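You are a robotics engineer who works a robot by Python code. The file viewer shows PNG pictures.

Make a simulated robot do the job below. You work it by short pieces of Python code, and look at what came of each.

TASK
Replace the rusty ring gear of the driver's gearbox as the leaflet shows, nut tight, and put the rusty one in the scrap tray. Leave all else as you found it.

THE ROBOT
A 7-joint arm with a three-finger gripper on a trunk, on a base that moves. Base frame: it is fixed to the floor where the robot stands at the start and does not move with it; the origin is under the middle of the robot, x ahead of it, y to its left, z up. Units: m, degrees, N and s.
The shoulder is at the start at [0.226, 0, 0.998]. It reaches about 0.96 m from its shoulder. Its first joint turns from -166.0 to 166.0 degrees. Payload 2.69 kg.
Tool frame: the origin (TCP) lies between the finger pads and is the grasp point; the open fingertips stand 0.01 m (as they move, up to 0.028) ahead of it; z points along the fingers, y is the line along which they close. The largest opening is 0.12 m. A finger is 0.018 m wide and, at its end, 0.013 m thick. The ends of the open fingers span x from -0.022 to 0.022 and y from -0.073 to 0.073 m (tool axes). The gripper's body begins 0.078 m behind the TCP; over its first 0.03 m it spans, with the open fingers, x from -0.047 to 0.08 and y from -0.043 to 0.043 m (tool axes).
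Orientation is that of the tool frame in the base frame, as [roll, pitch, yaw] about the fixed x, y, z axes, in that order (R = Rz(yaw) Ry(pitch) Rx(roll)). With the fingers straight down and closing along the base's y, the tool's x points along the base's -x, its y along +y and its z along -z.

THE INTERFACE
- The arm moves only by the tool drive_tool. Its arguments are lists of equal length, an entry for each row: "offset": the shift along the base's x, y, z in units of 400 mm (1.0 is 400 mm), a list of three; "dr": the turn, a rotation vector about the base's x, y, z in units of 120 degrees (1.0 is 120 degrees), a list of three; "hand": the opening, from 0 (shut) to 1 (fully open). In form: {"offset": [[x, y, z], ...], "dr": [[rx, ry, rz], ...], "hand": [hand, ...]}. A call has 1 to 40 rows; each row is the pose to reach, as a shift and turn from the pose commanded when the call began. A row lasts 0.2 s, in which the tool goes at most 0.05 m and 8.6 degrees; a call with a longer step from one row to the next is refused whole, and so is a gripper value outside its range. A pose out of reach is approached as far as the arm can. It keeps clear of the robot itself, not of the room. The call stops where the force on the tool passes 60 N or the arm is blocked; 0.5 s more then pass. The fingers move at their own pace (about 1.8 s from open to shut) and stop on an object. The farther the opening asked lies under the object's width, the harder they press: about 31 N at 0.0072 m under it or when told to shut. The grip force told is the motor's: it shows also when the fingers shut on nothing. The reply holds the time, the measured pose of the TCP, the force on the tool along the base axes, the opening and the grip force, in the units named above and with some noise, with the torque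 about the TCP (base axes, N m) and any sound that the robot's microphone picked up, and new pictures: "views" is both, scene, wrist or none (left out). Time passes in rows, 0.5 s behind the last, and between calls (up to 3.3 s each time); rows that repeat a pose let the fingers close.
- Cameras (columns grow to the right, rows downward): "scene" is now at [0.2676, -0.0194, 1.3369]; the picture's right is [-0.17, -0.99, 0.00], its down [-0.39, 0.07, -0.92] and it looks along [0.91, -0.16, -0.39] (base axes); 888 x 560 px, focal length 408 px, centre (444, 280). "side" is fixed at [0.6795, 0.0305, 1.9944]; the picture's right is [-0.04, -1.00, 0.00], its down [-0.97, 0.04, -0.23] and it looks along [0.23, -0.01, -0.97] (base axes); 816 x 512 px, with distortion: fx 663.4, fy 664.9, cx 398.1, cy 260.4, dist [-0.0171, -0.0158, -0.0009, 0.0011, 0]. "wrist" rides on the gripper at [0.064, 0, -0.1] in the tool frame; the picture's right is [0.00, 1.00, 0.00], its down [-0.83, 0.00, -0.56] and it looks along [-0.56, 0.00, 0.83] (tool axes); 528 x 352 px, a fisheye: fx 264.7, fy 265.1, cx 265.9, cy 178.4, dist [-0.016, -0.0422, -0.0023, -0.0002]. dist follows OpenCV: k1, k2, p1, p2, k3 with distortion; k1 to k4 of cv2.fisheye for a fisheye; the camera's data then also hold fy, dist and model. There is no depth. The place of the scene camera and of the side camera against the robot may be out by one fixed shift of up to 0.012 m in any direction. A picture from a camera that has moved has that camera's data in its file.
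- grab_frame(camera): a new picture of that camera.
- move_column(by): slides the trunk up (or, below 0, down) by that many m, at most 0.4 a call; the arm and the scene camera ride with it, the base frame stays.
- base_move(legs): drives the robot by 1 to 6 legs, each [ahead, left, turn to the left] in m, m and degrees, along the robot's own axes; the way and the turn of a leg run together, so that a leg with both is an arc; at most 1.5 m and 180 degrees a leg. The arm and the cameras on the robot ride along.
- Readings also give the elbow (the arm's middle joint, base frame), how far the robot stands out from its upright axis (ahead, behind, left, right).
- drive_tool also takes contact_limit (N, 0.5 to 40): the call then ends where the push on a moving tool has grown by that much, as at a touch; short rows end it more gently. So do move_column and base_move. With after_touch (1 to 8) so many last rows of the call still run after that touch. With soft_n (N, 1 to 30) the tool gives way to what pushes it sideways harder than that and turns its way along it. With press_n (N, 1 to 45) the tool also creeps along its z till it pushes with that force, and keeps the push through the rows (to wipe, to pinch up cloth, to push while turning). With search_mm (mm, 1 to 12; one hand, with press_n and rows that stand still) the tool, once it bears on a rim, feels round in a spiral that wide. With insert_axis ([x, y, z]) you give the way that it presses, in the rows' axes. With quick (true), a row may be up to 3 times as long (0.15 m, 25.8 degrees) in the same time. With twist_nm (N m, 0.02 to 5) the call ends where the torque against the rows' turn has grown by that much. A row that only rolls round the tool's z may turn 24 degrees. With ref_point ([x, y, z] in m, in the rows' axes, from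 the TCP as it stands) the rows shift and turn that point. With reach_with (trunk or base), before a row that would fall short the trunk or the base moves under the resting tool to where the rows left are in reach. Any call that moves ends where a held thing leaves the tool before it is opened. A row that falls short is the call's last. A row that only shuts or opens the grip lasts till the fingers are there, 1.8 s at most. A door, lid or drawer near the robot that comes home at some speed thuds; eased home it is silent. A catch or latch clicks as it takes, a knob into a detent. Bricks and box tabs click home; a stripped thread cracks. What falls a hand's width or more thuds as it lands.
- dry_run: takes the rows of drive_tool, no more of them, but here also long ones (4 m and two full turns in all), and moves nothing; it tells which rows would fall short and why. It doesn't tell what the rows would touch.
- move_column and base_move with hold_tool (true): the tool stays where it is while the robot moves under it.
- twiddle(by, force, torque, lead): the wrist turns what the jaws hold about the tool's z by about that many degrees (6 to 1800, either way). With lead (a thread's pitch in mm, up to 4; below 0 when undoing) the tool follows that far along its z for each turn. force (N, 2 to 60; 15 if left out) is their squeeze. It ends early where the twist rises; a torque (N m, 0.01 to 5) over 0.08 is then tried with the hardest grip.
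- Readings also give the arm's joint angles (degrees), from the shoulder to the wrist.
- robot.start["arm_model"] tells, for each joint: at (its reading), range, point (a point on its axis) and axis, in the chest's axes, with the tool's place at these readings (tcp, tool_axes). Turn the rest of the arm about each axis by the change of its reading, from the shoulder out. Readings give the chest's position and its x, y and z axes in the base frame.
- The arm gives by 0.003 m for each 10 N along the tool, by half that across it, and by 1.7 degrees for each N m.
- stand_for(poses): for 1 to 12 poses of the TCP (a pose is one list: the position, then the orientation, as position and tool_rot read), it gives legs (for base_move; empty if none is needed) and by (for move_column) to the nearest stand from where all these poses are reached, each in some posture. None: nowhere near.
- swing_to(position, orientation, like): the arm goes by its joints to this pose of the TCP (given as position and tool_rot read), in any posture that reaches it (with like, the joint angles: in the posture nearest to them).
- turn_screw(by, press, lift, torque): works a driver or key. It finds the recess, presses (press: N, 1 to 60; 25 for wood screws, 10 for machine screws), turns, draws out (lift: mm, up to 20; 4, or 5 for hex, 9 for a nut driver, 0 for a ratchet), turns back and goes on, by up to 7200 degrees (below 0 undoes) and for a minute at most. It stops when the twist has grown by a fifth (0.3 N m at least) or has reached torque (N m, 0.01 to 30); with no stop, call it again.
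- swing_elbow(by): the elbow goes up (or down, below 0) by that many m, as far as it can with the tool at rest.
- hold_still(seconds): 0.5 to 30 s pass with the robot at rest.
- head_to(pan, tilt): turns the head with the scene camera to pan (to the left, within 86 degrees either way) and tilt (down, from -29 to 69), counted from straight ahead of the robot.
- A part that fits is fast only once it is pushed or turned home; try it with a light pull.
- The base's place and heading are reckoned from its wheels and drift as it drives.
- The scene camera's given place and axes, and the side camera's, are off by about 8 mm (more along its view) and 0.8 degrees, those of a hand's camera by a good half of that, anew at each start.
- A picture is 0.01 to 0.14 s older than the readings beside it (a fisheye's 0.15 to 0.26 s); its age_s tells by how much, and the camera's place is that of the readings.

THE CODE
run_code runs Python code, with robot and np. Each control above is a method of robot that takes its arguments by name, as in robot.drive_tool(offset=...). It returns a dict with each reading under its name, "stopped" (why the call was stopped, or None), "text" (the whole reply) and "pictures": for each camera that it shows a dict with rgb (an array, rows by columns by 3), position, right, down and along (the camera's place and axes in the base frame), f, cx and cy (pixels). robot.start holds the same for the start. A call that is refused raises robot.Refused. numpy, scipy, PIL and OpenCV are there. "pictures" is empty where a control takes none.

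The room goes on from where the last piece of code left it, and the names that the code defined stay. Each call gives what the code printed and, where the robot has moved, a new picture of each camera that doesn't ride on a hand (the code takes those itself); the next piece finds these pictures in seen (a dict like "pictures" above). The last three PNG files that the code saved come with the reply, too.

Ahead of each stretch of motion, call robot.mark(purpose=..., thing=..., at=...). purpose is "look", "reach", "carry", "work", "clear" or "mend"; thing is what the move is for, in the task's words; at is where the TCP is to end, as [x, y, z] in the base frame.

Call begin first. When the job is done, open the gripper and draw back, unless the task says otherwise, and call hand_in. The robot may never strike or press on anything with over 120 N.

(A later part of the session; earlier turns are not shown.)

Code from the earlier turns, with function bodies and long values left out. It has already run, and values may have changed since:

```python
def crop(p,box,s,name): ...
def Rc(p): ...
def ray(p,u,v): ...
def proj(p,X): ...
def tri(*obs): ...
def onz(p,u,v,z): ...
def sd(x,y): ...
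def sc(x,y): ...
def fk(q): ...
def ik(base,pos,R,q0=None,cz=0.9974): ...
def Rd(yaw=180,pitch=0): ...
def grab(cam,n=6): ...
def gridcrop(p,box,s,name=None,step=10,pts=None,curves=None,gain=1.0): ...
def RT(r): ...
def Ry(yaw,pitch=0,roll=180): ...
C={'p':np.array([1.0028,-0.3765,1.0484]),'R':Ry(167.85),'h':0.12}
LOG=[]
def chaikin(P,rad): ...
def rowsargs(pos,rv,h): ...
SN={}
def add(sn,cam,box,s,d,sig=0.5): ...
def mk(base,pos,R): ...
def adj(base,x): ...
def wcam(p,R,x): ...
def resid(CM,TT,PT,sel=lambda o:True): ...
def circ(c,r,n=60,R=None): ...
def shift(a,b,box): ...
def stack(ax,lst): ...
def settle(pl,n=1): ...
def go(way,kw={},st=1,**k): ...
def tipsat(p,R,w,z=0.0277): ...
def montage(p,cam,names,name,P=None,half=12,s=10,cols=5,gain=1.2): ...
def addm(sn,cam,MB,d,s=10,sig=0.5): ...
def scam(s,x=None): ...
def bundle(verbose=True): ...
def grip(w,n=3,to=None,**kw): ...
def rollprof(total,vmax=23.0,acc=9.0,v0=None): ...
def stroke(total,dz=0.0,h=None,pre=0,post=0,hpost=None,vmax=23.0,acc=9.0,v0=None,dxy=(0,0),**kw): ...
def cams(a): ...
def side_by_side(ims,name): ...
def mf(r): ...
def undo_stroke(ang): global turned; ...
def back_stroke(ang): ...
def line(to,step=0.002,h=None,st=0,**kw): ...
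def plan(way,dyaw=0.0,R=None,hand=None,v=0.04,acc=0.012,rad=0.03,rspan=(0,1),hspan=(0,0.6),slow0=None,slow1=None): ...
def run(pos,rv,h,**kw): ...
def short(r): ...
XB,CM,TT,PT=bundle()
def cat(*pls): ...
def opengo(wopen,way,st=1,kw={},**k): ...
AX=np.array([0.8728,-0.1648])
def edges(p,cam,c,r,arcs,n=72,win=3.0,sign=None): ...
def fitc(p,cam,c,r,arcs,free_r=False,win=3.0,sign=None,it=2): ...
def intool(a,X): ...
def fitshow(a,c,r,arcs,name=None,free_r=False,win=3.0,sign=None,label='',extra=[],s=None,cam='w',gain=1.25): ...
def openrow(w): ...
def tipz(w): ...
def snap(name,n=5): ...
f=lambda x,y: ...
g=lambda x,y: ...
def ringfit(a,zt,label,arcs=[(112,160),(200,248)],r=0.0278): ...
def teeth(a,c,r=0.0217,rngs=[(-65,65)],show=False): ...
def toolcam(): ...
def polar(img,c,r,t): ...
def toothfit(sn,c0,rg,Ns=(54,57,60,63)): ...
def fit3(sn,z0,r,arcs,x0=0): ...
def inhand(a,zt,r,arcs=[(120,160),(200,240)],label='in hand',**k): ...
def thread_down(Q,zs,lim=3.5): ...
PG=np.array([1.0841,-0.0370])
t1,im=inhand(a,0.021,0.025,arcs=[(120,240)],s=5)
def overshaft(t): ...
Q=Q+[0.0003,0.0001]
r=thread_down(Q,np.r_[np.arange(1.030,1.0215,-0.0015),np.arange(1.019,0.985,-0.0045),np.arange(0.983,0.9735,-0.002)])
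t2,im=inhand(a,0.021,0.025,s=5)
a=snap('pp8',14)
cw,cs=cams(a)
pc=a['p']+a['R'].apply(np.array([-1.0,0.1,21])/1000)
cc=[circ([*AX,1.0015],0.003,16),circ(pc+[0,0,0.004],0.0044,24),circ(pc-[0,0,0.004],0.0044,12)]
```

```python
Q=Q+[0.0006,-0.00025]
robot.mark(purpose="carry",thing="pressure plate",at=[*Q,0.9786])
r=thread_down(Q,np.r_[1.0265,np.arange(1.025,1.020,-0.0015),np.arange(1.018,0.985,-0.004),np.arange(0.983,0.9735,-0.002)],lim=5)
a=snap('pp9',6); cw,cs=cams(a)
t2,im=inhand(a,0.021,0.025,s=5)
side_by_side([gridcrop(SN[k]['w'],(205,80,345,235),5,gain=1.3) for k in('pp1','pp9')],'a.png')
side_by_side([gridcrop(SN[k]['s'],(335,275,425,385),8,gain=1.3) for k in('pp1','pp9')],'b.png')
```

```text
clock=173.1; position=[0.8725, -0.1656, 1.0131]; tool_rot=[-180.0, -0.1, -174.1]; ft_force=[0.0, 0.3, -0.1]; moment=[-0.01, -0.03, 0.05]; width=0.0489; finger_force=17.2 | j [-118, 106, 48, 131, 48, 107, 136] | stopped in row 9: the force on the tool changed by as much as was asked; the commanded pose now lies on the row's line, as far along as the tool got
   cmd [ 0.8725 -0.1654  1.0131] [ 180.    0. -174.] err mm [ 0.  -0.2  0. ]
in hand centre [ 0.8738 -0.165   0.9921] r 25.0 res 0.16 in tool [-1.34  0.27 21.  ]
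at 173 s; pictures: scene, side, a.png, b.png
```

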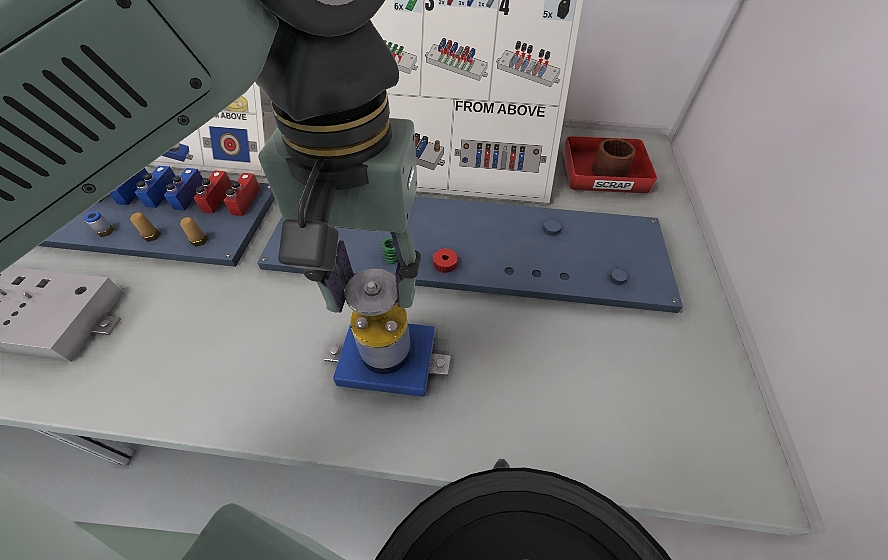

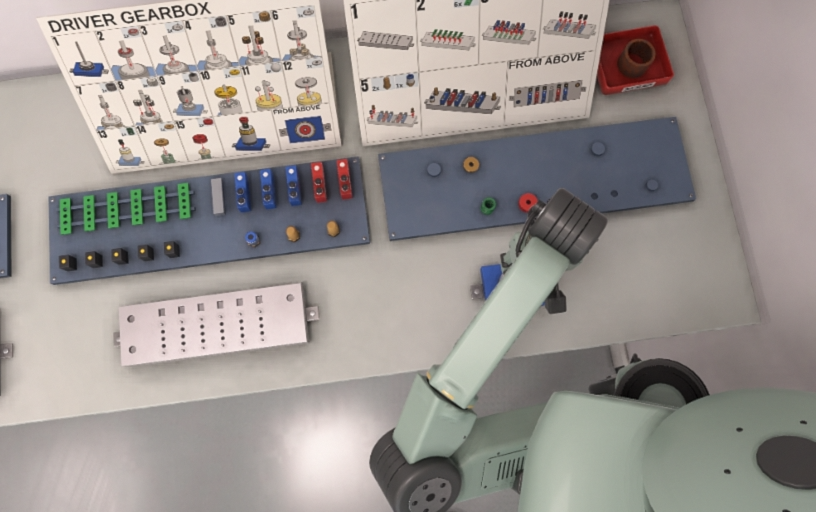

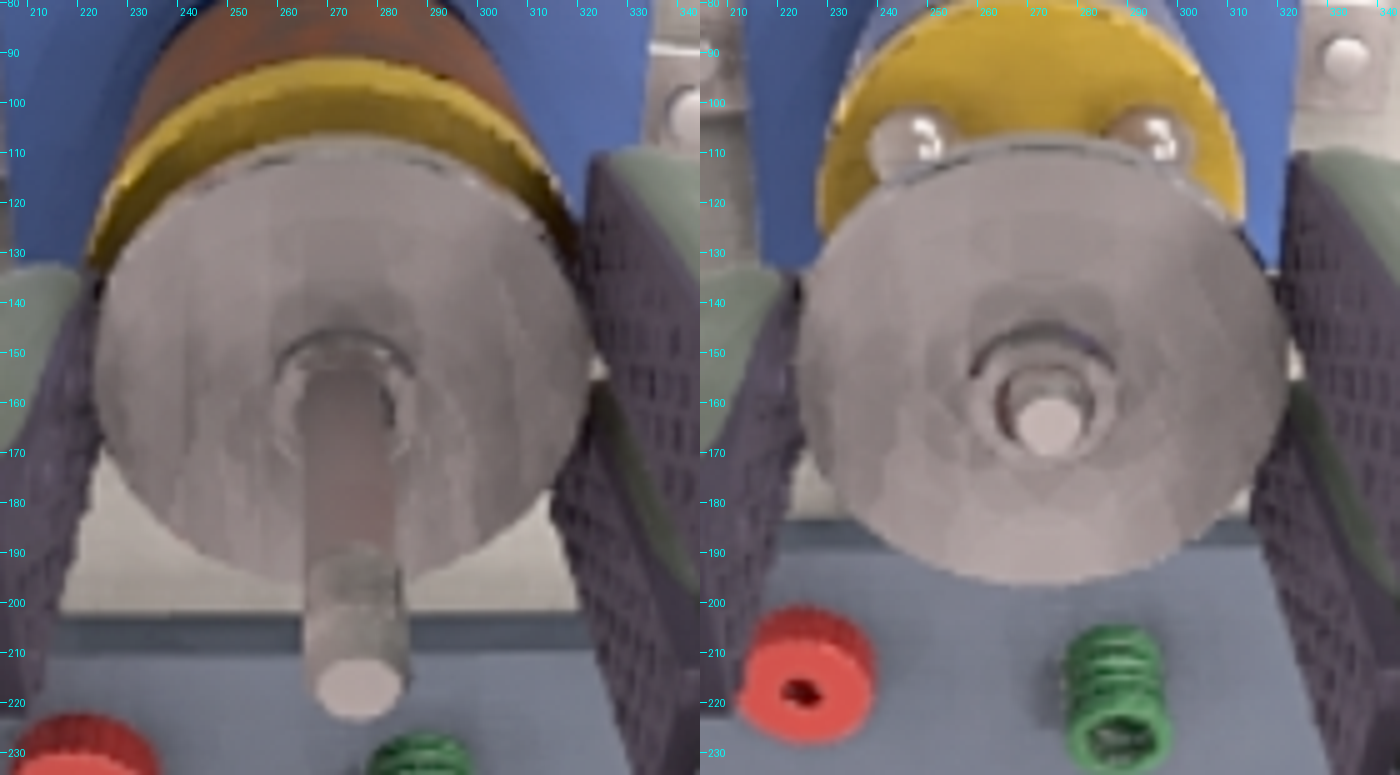

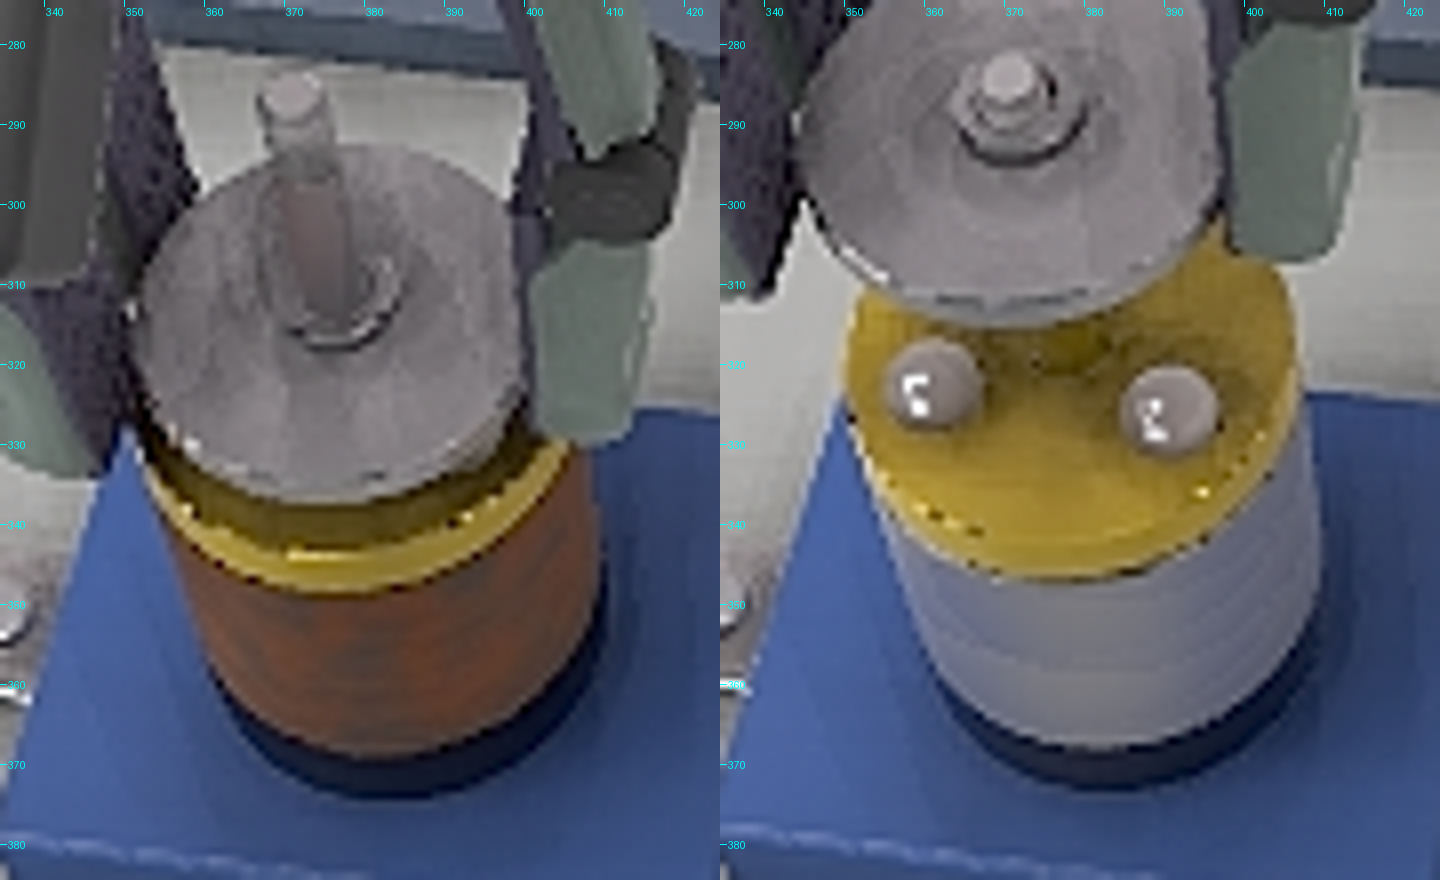

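```python
a=snap('pp9',14); cw,cs=cams(a)
c,rr,im=fitshow(a,[*AX,1.0015],0.003,[(0,355)],None,label='shaft top',win=3,free_r=True)
pc=a['p']+a['R'].apply(np.array([-1.1,0.1,21])/1000)
c2,rr,im=fitshow(a,pc+[0,0,0.004],0.0044,[(-110,110)],None,label='hole',win=1.5,free_r=True)
c3,rr,im=fitshow(a,pc,0.007,[(-60,60)],None,label='hub foot',win=1.5,free_r=False)
cc=[circ(c,0.003,16),circ(pc+[0,0,0.004],0.0044,24),circ([*c[:2],pc[2]+0.004],0.004,12)]
side_by_side([gridcrop(a['w'],(252,138,294,178),17,gain=1.2,step=5),gridcrop(a['w'],(252,138,294,178),17,gain=1.2,step=5,curves=[proj(cw,c) for c in cc])],'a.png')
side_by_side([gridcrop(a['s'],(357,274,385,302),25,gain=1.2,step=5),gridcrop(a['s'],(357,274,385,302),25,gain=1.2,step=5,curves=[proj(cs,c) for c in cc])],'b.png')
side_by_side([gridcrop(SN['pp1']['w'],(252,138,294,228),10,gain=1.2,step=5),gridcrop(SN['rr2']['w'],(252,180,300,280),9,gain=1.2,step=5),gridcrop(SN['nr5']['w'],(252,220,305,320),9,gain=1.2,step=5)],'c.png')
```

```text
shaft top centre [ 0.8723 -0.165   1.0015] r 3.0 res 0.1 in tool [ 0.12  0.43 11.59]
hole centre [ 0.8743 -0.1649  0.9961] r 4.91 res 0.15 in tool [-1.88  0.25 17.  ]
hub foot centre [ 0.8731 -0.1651  0.9921] r 7.0 res 0.11 in tool [-0.63  0.17 21.  ]
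at 173 s; pictures: a.png, b.png, c.png
```

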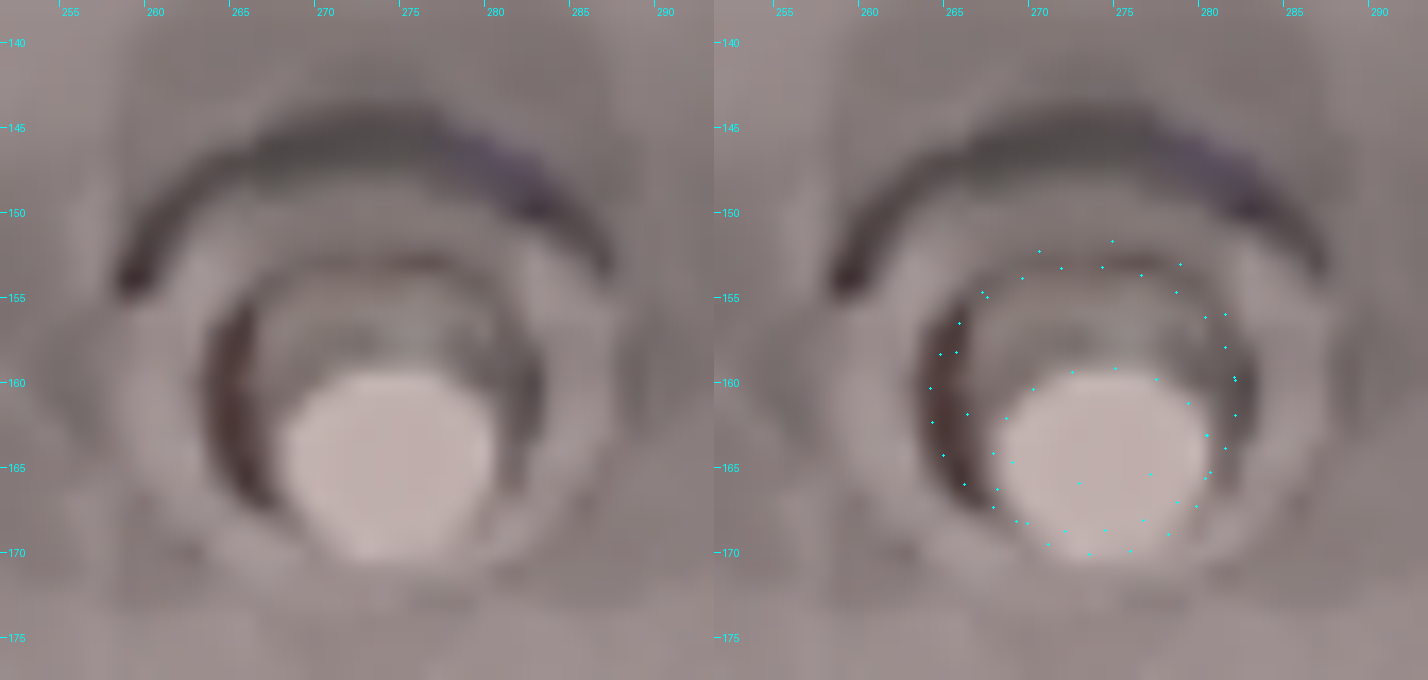

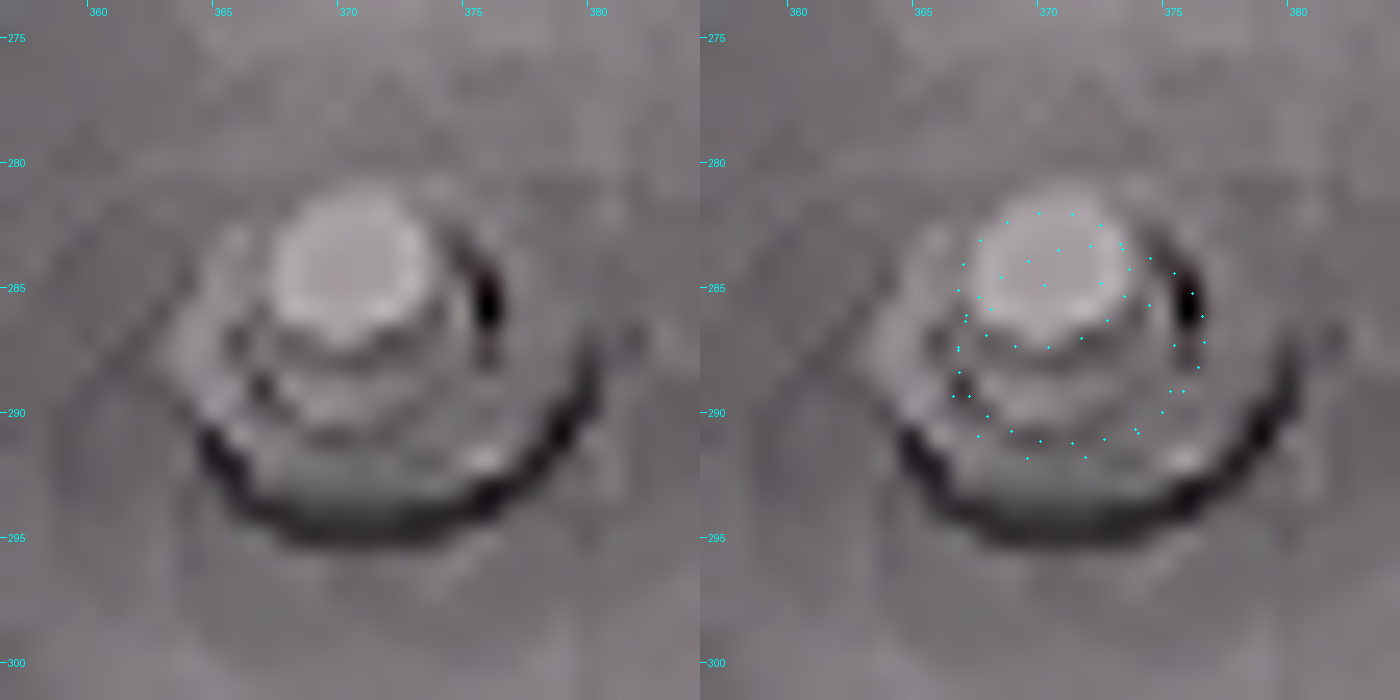

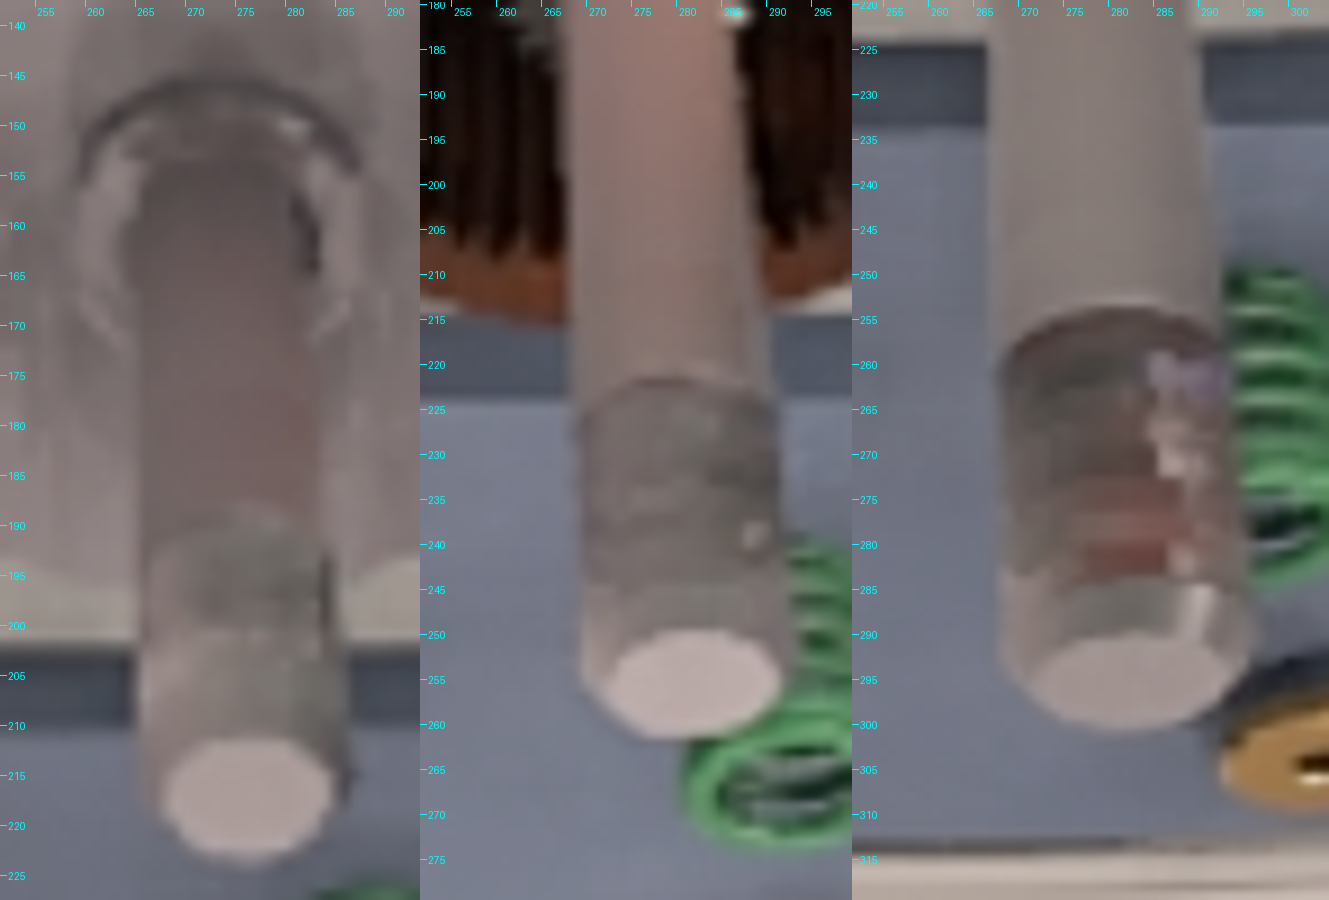

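```python
Q=Q+[-0.0005,0.0003]
robot.mark(purpose="carry",thing="pressure plate",at=[*Q,0.9786])
r=thread_down(Q,np.r_[1.0135,np.arange(1.012,1.007,-0.0015),np.arange(1.004,0.985,-0.0035),np.arange(0.983,0.9735,-0.002)],lim=6)
a=snap('pp10',6); cw,cs=cams(a)
t2,im=inhand(a,0.021,0.025,s=5)
side_by_side([gridcrop(SN[k]['w'],(205,80,345,235),5,gain=1.3) for k in('pp1','pp10')],'a.png')
side_by_side([gridcrop(SN[k]['s'],(335,275,425,385),8,gain=1.3) for k in('pp1','pp10')],'b.png')
```

```text
clock=174.4; position=[0.8724, -0.1655, 1.0131]; tool_rot=[-180.0, 0.0, -174.1]; ft_force=[1.7, 0.2, 0.6]; moment=[0.01, -0.01, -0.01]; width=0.0489; finger_force=17.4 | j [-118, 106, 48, 131, 48, 107, 136] | stopped in row 4: the force on the tool changed by as much as was asked; the commanded pose now lies on the row's line, as far along as the tool got
   cmd [ 0.8725 -0.1654  1.0131] [ 180.    0. -174.] err mm [-0.1 -0.1 -0. ]
in hand centre [ 0.8737 -0.1651  0.9921] r 25.0 res 0.14 in tool [-1.28  0.17 21.  ]
at 174 s; pictures: scene, side, a.png, b.png
```

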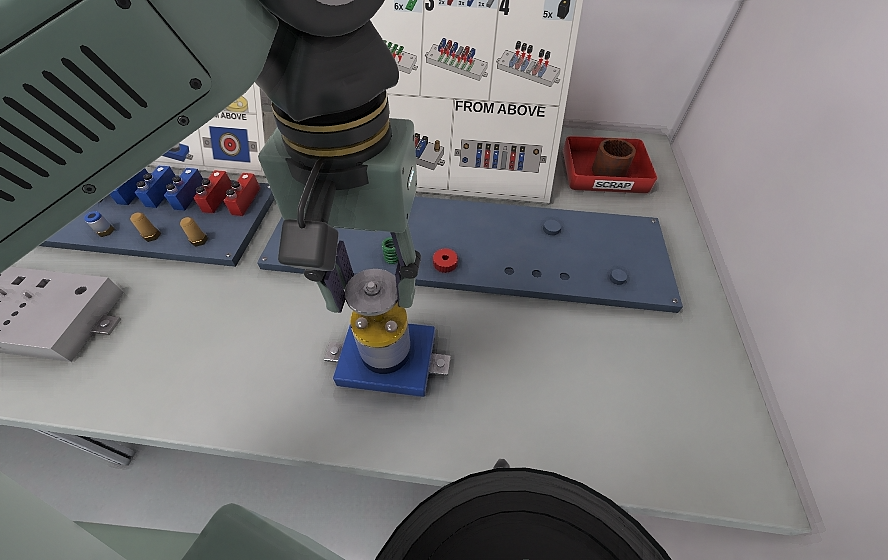

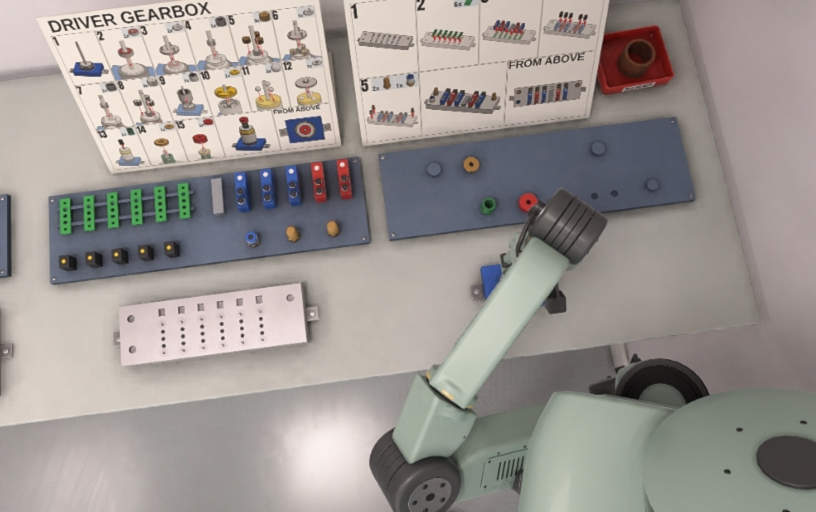

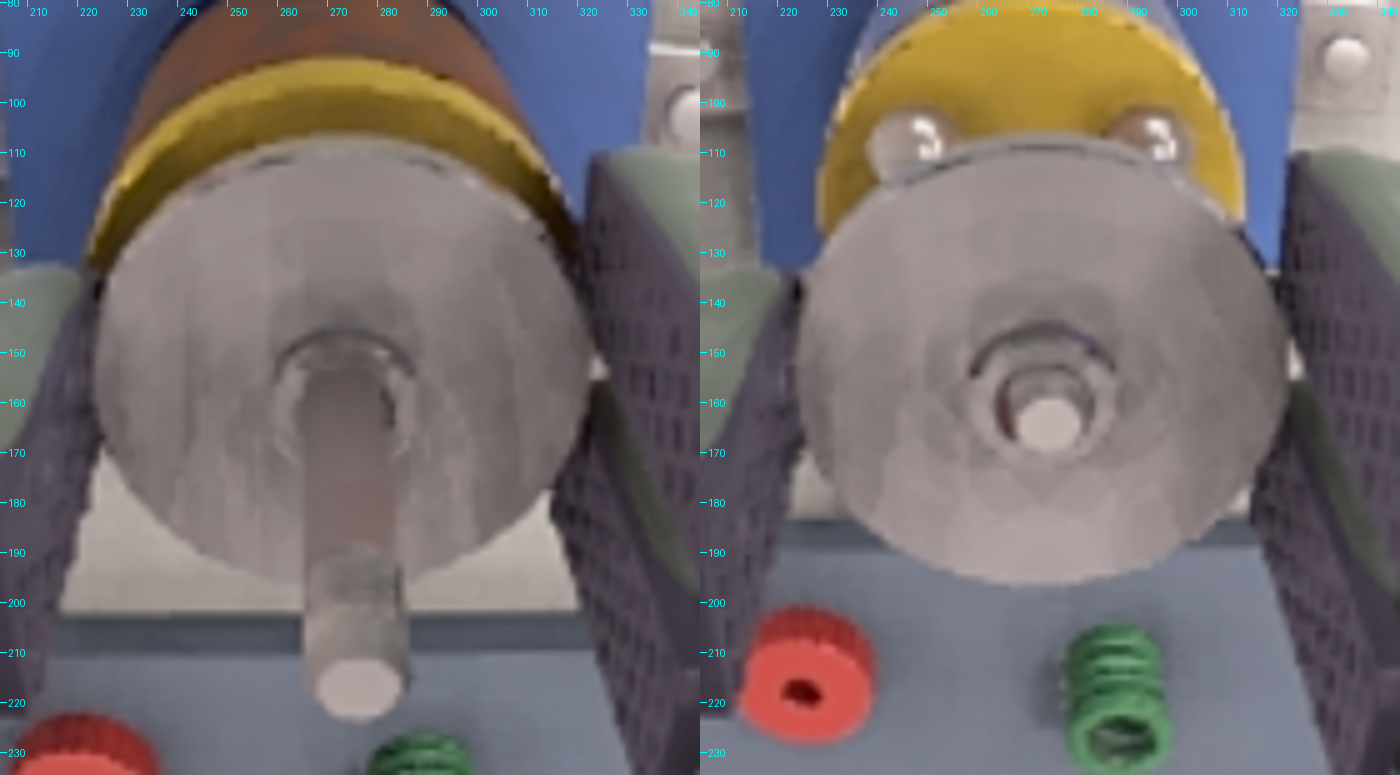

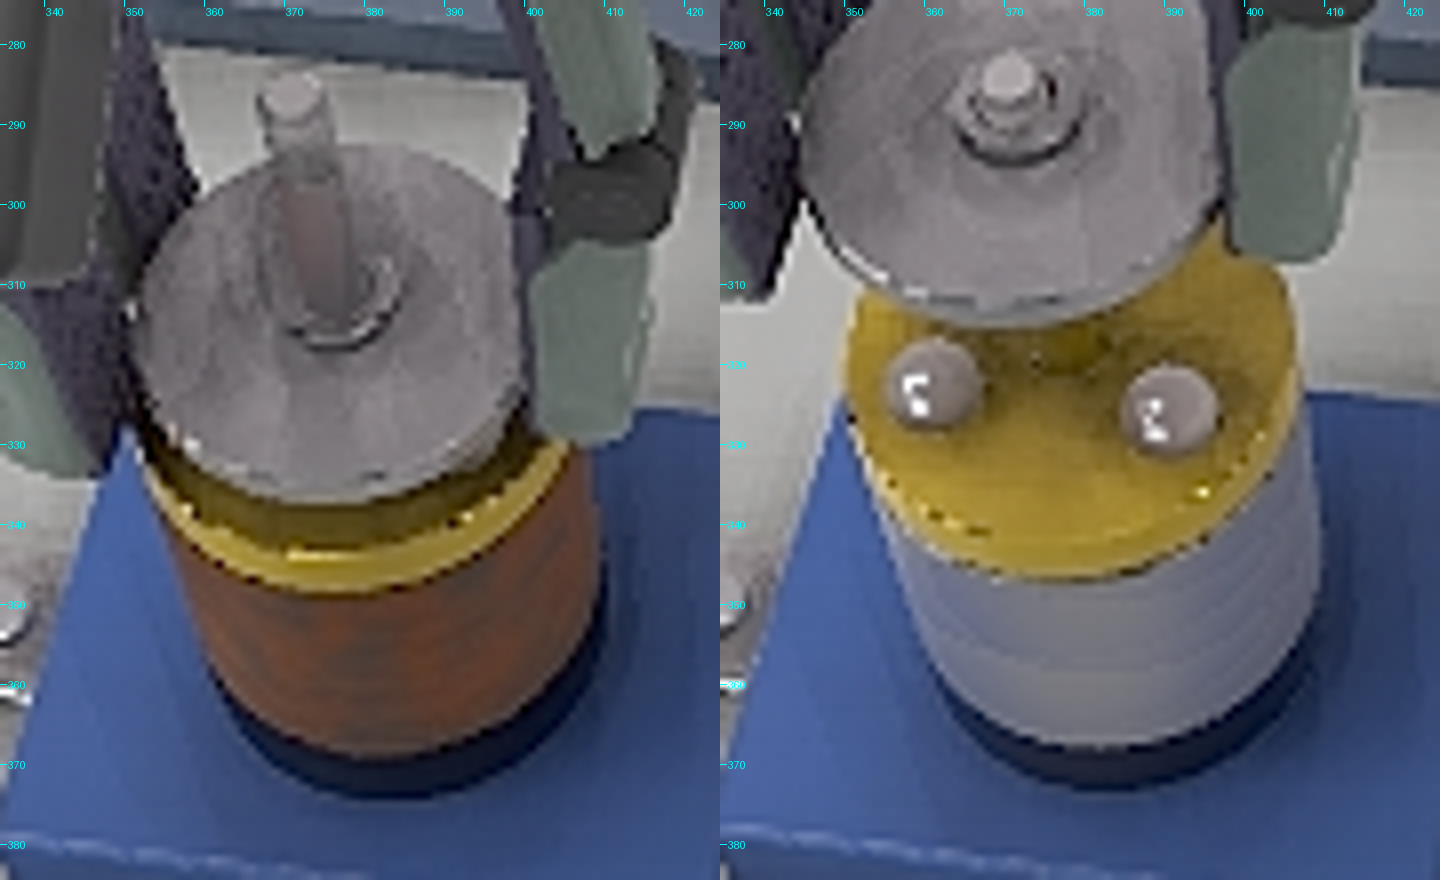

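```python
C['p'][:2]=Q
robot.mark(purpose="carry",thing="pressure plate",at=[*Q,0.9786])
r=run([C['p']]*4,np.zeros((4,3)),[C['h']]*4,press_n=6,search_mm=2)
print(r['text'])
a=snap('pp11',6); cw,cs=cams(a)
t2,im=inhand(a,0.021,0.025,s=5)
side_by_side([gridcrop(SN[k]['w'],(205,80,345,235),5,gain=1.3) for k in('pp1','pp11')],'a.png')
side_by_side([gridcrop(SN[k]['s'],(335,275,425,385),8,gain=1.3) for k in('pp1','pp11')],'b.png')
```

```text
RESYNCED to readings
clock=181.4; position=[0.8729, -0.166, 0.978]; tool_rot=[-180.0, 0.0, -174.1]; ft_force=[-0.6, 0.3, 2.0]; mean force=[0.14, -0.17, 1.3]; moment=[-0.01, -0.01, 0.0]; width=0.0482; finger_force=17.8 | j [-118, 102, 51, 135, 52, 105, 135] | the tool went since the first touch: [0.0005, 0.0005, -0.0357] / stopped in row 4: it sank and bears again, or is held from two sides; the commanded pose is now the measured one
   cmd [ 0.8729 -0.166   0.978 ] [-180.     0.  -174.1] err mm [0. 0. 0.]
clock: 181.4
position: [0.8729, -0.166, 0.978]
tool_rot: [-180.0, 0.0, -174.1]
ft_force: [-0.6, 0.3, 2.0]
mean force: [0.14, -0.17, 1.3]
moment: [-0.01, -0.01, 0.0]
width: 0.0482
finger_force: 17.8
joint angles: [-118.3, 102.7, 51.6, 135.4, 52.4, 105.7, 135.1]
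elbow: [0.5917, 0.0262, 1.0942]
joints allow a turn about the tool's z of: [40.0, 0.0]
the tool went since the first touch: [0.0005, 0.0005, -0.0357]
trunk travel left (down, up): [-0.572, 0.041]
robot x, y, heading: [0.44, -0.2667, -11.9]
stands out: [0.452, 0.306, 0.395, 0.306]
chest position: [0.5632, -0.2925, 0.9955]
chest axes: [[0.9777, -0.2101, 0.0001], [0.2101, 0.9777, 0.0], [-0.0001, 0.0, 1.0]]
head pan, tilt: [24.9, 52.1]
stopped in row 4: it sank and bears again, or is held from two sides; the commanded pose is now the measured one
in hand centre [ 0.8739 -0.166   0.957 ] r 25.0 res 0.09 in tool [-0.96 -0.12 21.  ]
at 181 s; pictures: scene, side, a.png, b.png
```

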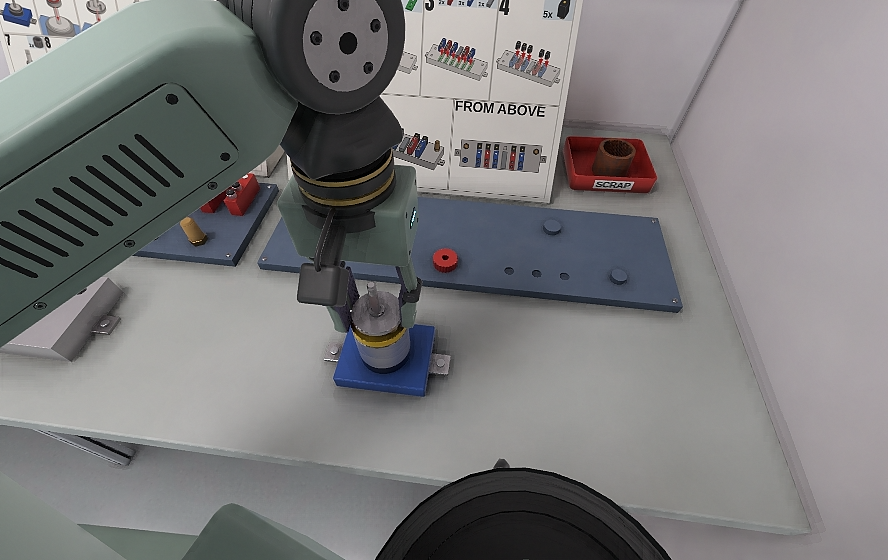

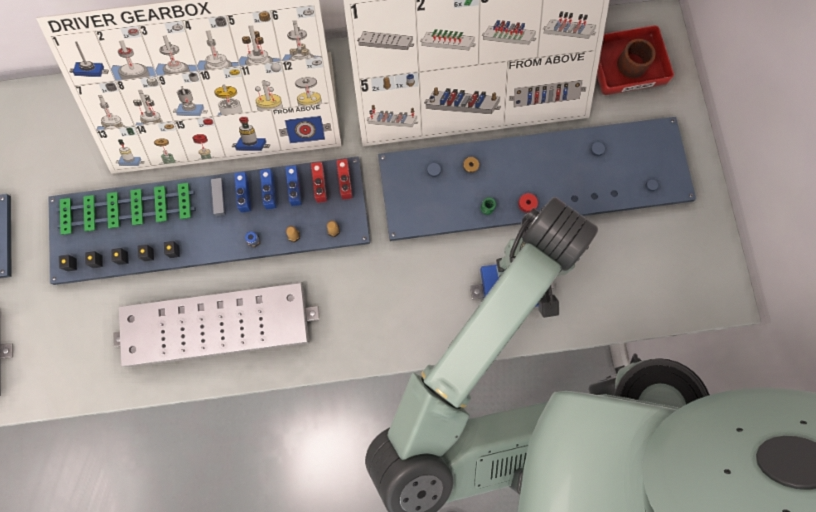

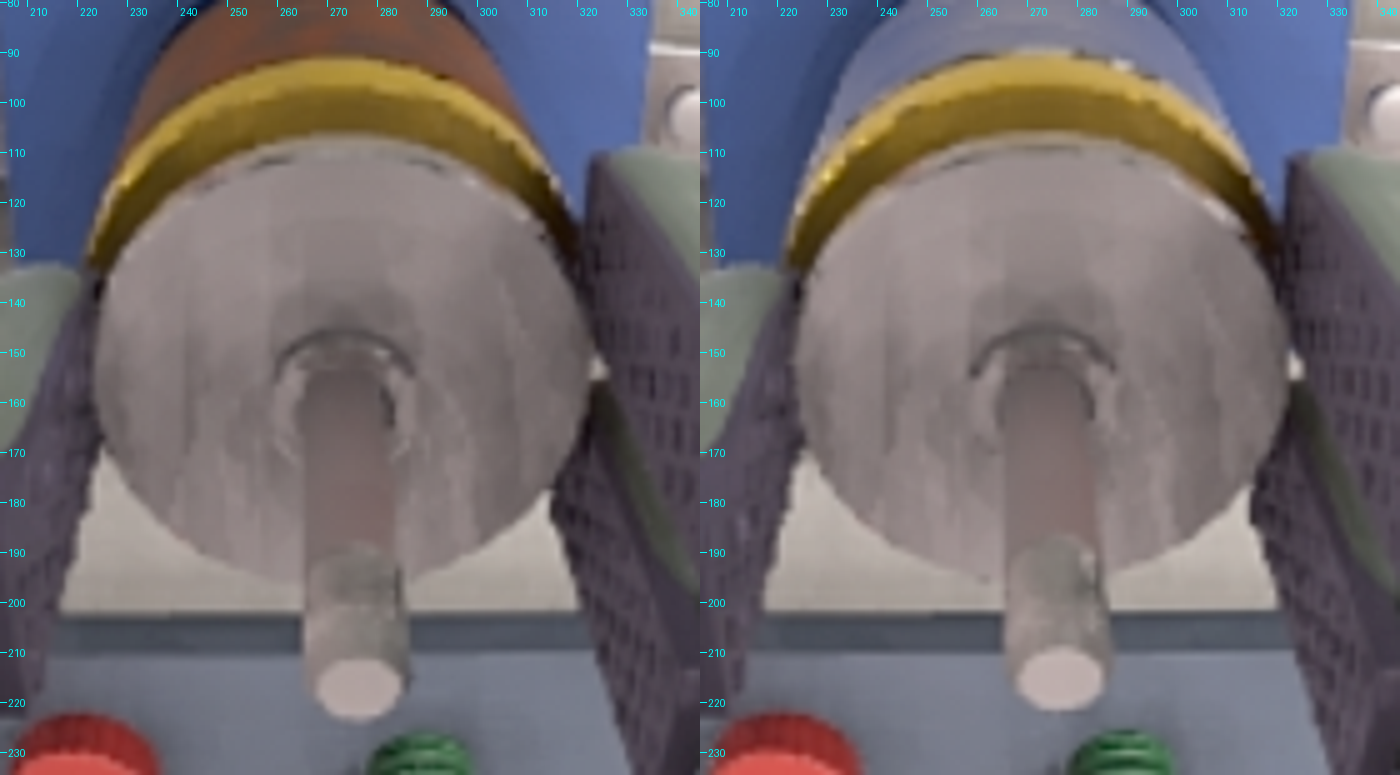

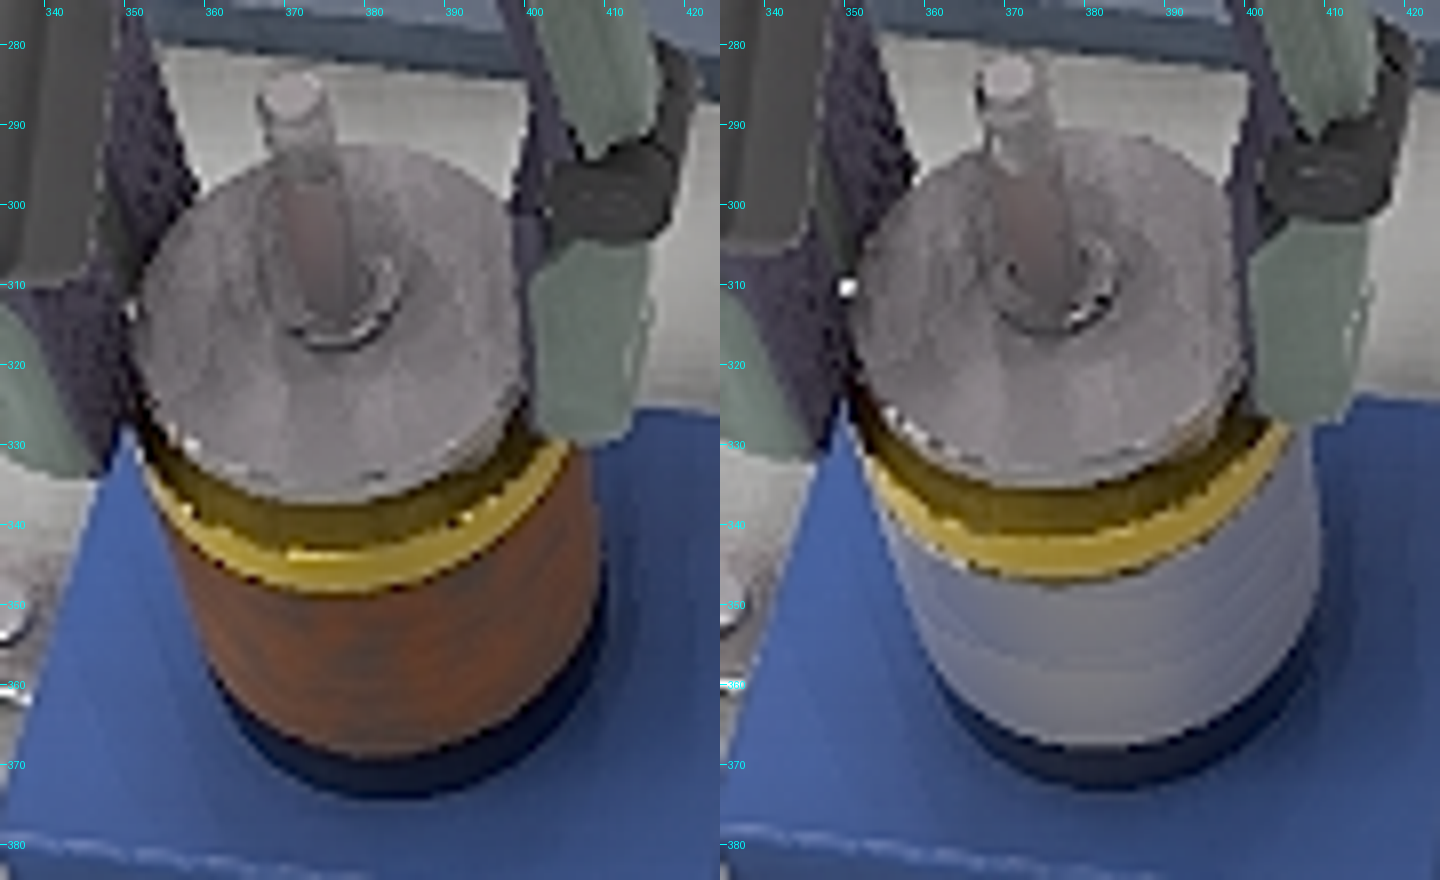

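```python
C['R']=Ry(186)
c,rr,im=fitshow(SN['pp11'],[*AX,1.0015],0.003,[(0,355)],None,label='shaft top',win=5,free_r=True)
robot.mark(purpose="clear",thing="pressure plate",at=list(C['p']))
r=openrow(0.061)
SG=np.array([1.0128,-0.1283])
robot.mark(purpose="reach",thing="spring",at=[*SG,0.9122])
r=go([[*C['p'][:2],1.06],[*SG,1.05],[*SG,0.939]],hand=0.036,hspan=(0.45,0.85),rad=[0.025,0.06],v=0.035,acc=0.009,slow0=(0.008,0.010),slow1=(0.006,0.006),st=2)
a=snap('sp3'); cw,cs=cams(a)
c,rr,im=fitshow(a,[*SG,0.9015],0.011,[(80,280)],'a.png',label='spring',free_r=True,extra=[(0.872,0.011)])
side_by_side([gridcrop(SN[k]['s'],(335,275,425,385),8,gain=1.3) for k in('sp2','sp3')],'b.png')
```

```text
shaft top centre [ 0.8728 -0.1658  1.0015] r 3.0 res 0.06 in tool [  0.06   0.19 -23.5 ]
clock=182.2; position=[0.873, -0.166, 0.9781]; tool_rot=[-180.0, 0.0, -174.1]; ft_force=[0.0, 0.5, -0.8]; mean force=[-0.14, -0.07, 0.55]; moment=[0.0, 0.02, 0.0]; width=0.0608; finger_force=0.0 | j [-118, 102, 51, 135, 52, 105, 135] | 
   cmd [ 0.8729 -0.166   0.978 ] [-180.    0. -174.] err mm [0.1 0.  0.1]
clock=185.5; position=[1.0126, -0.1267, 0.9394]; tool_rot=[-179.7, 0.0, -174.2]; ft_force=[-0.1, -0.3, 0.3]; mean force=[0.46, -0.2, 0.26]; moment=[-0.01, -0.02, 0.0]; width=0.0357; finger_force=0.0 | j [-101, 105, 70, 116, 67, 99, 142] | 
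   cmd [ 1.0128 -0.1283  0.939 ] [-180.    0. -174.] err mm [-0.2  1.6  0.4]
spring centre [ 1.0109 -0.1297  0.9015] r 11.45 res 0.23 in tool [ 2.01 -1.17 37.5 ]
at 186 s; pictures: scene, side, a.png, b.png
```

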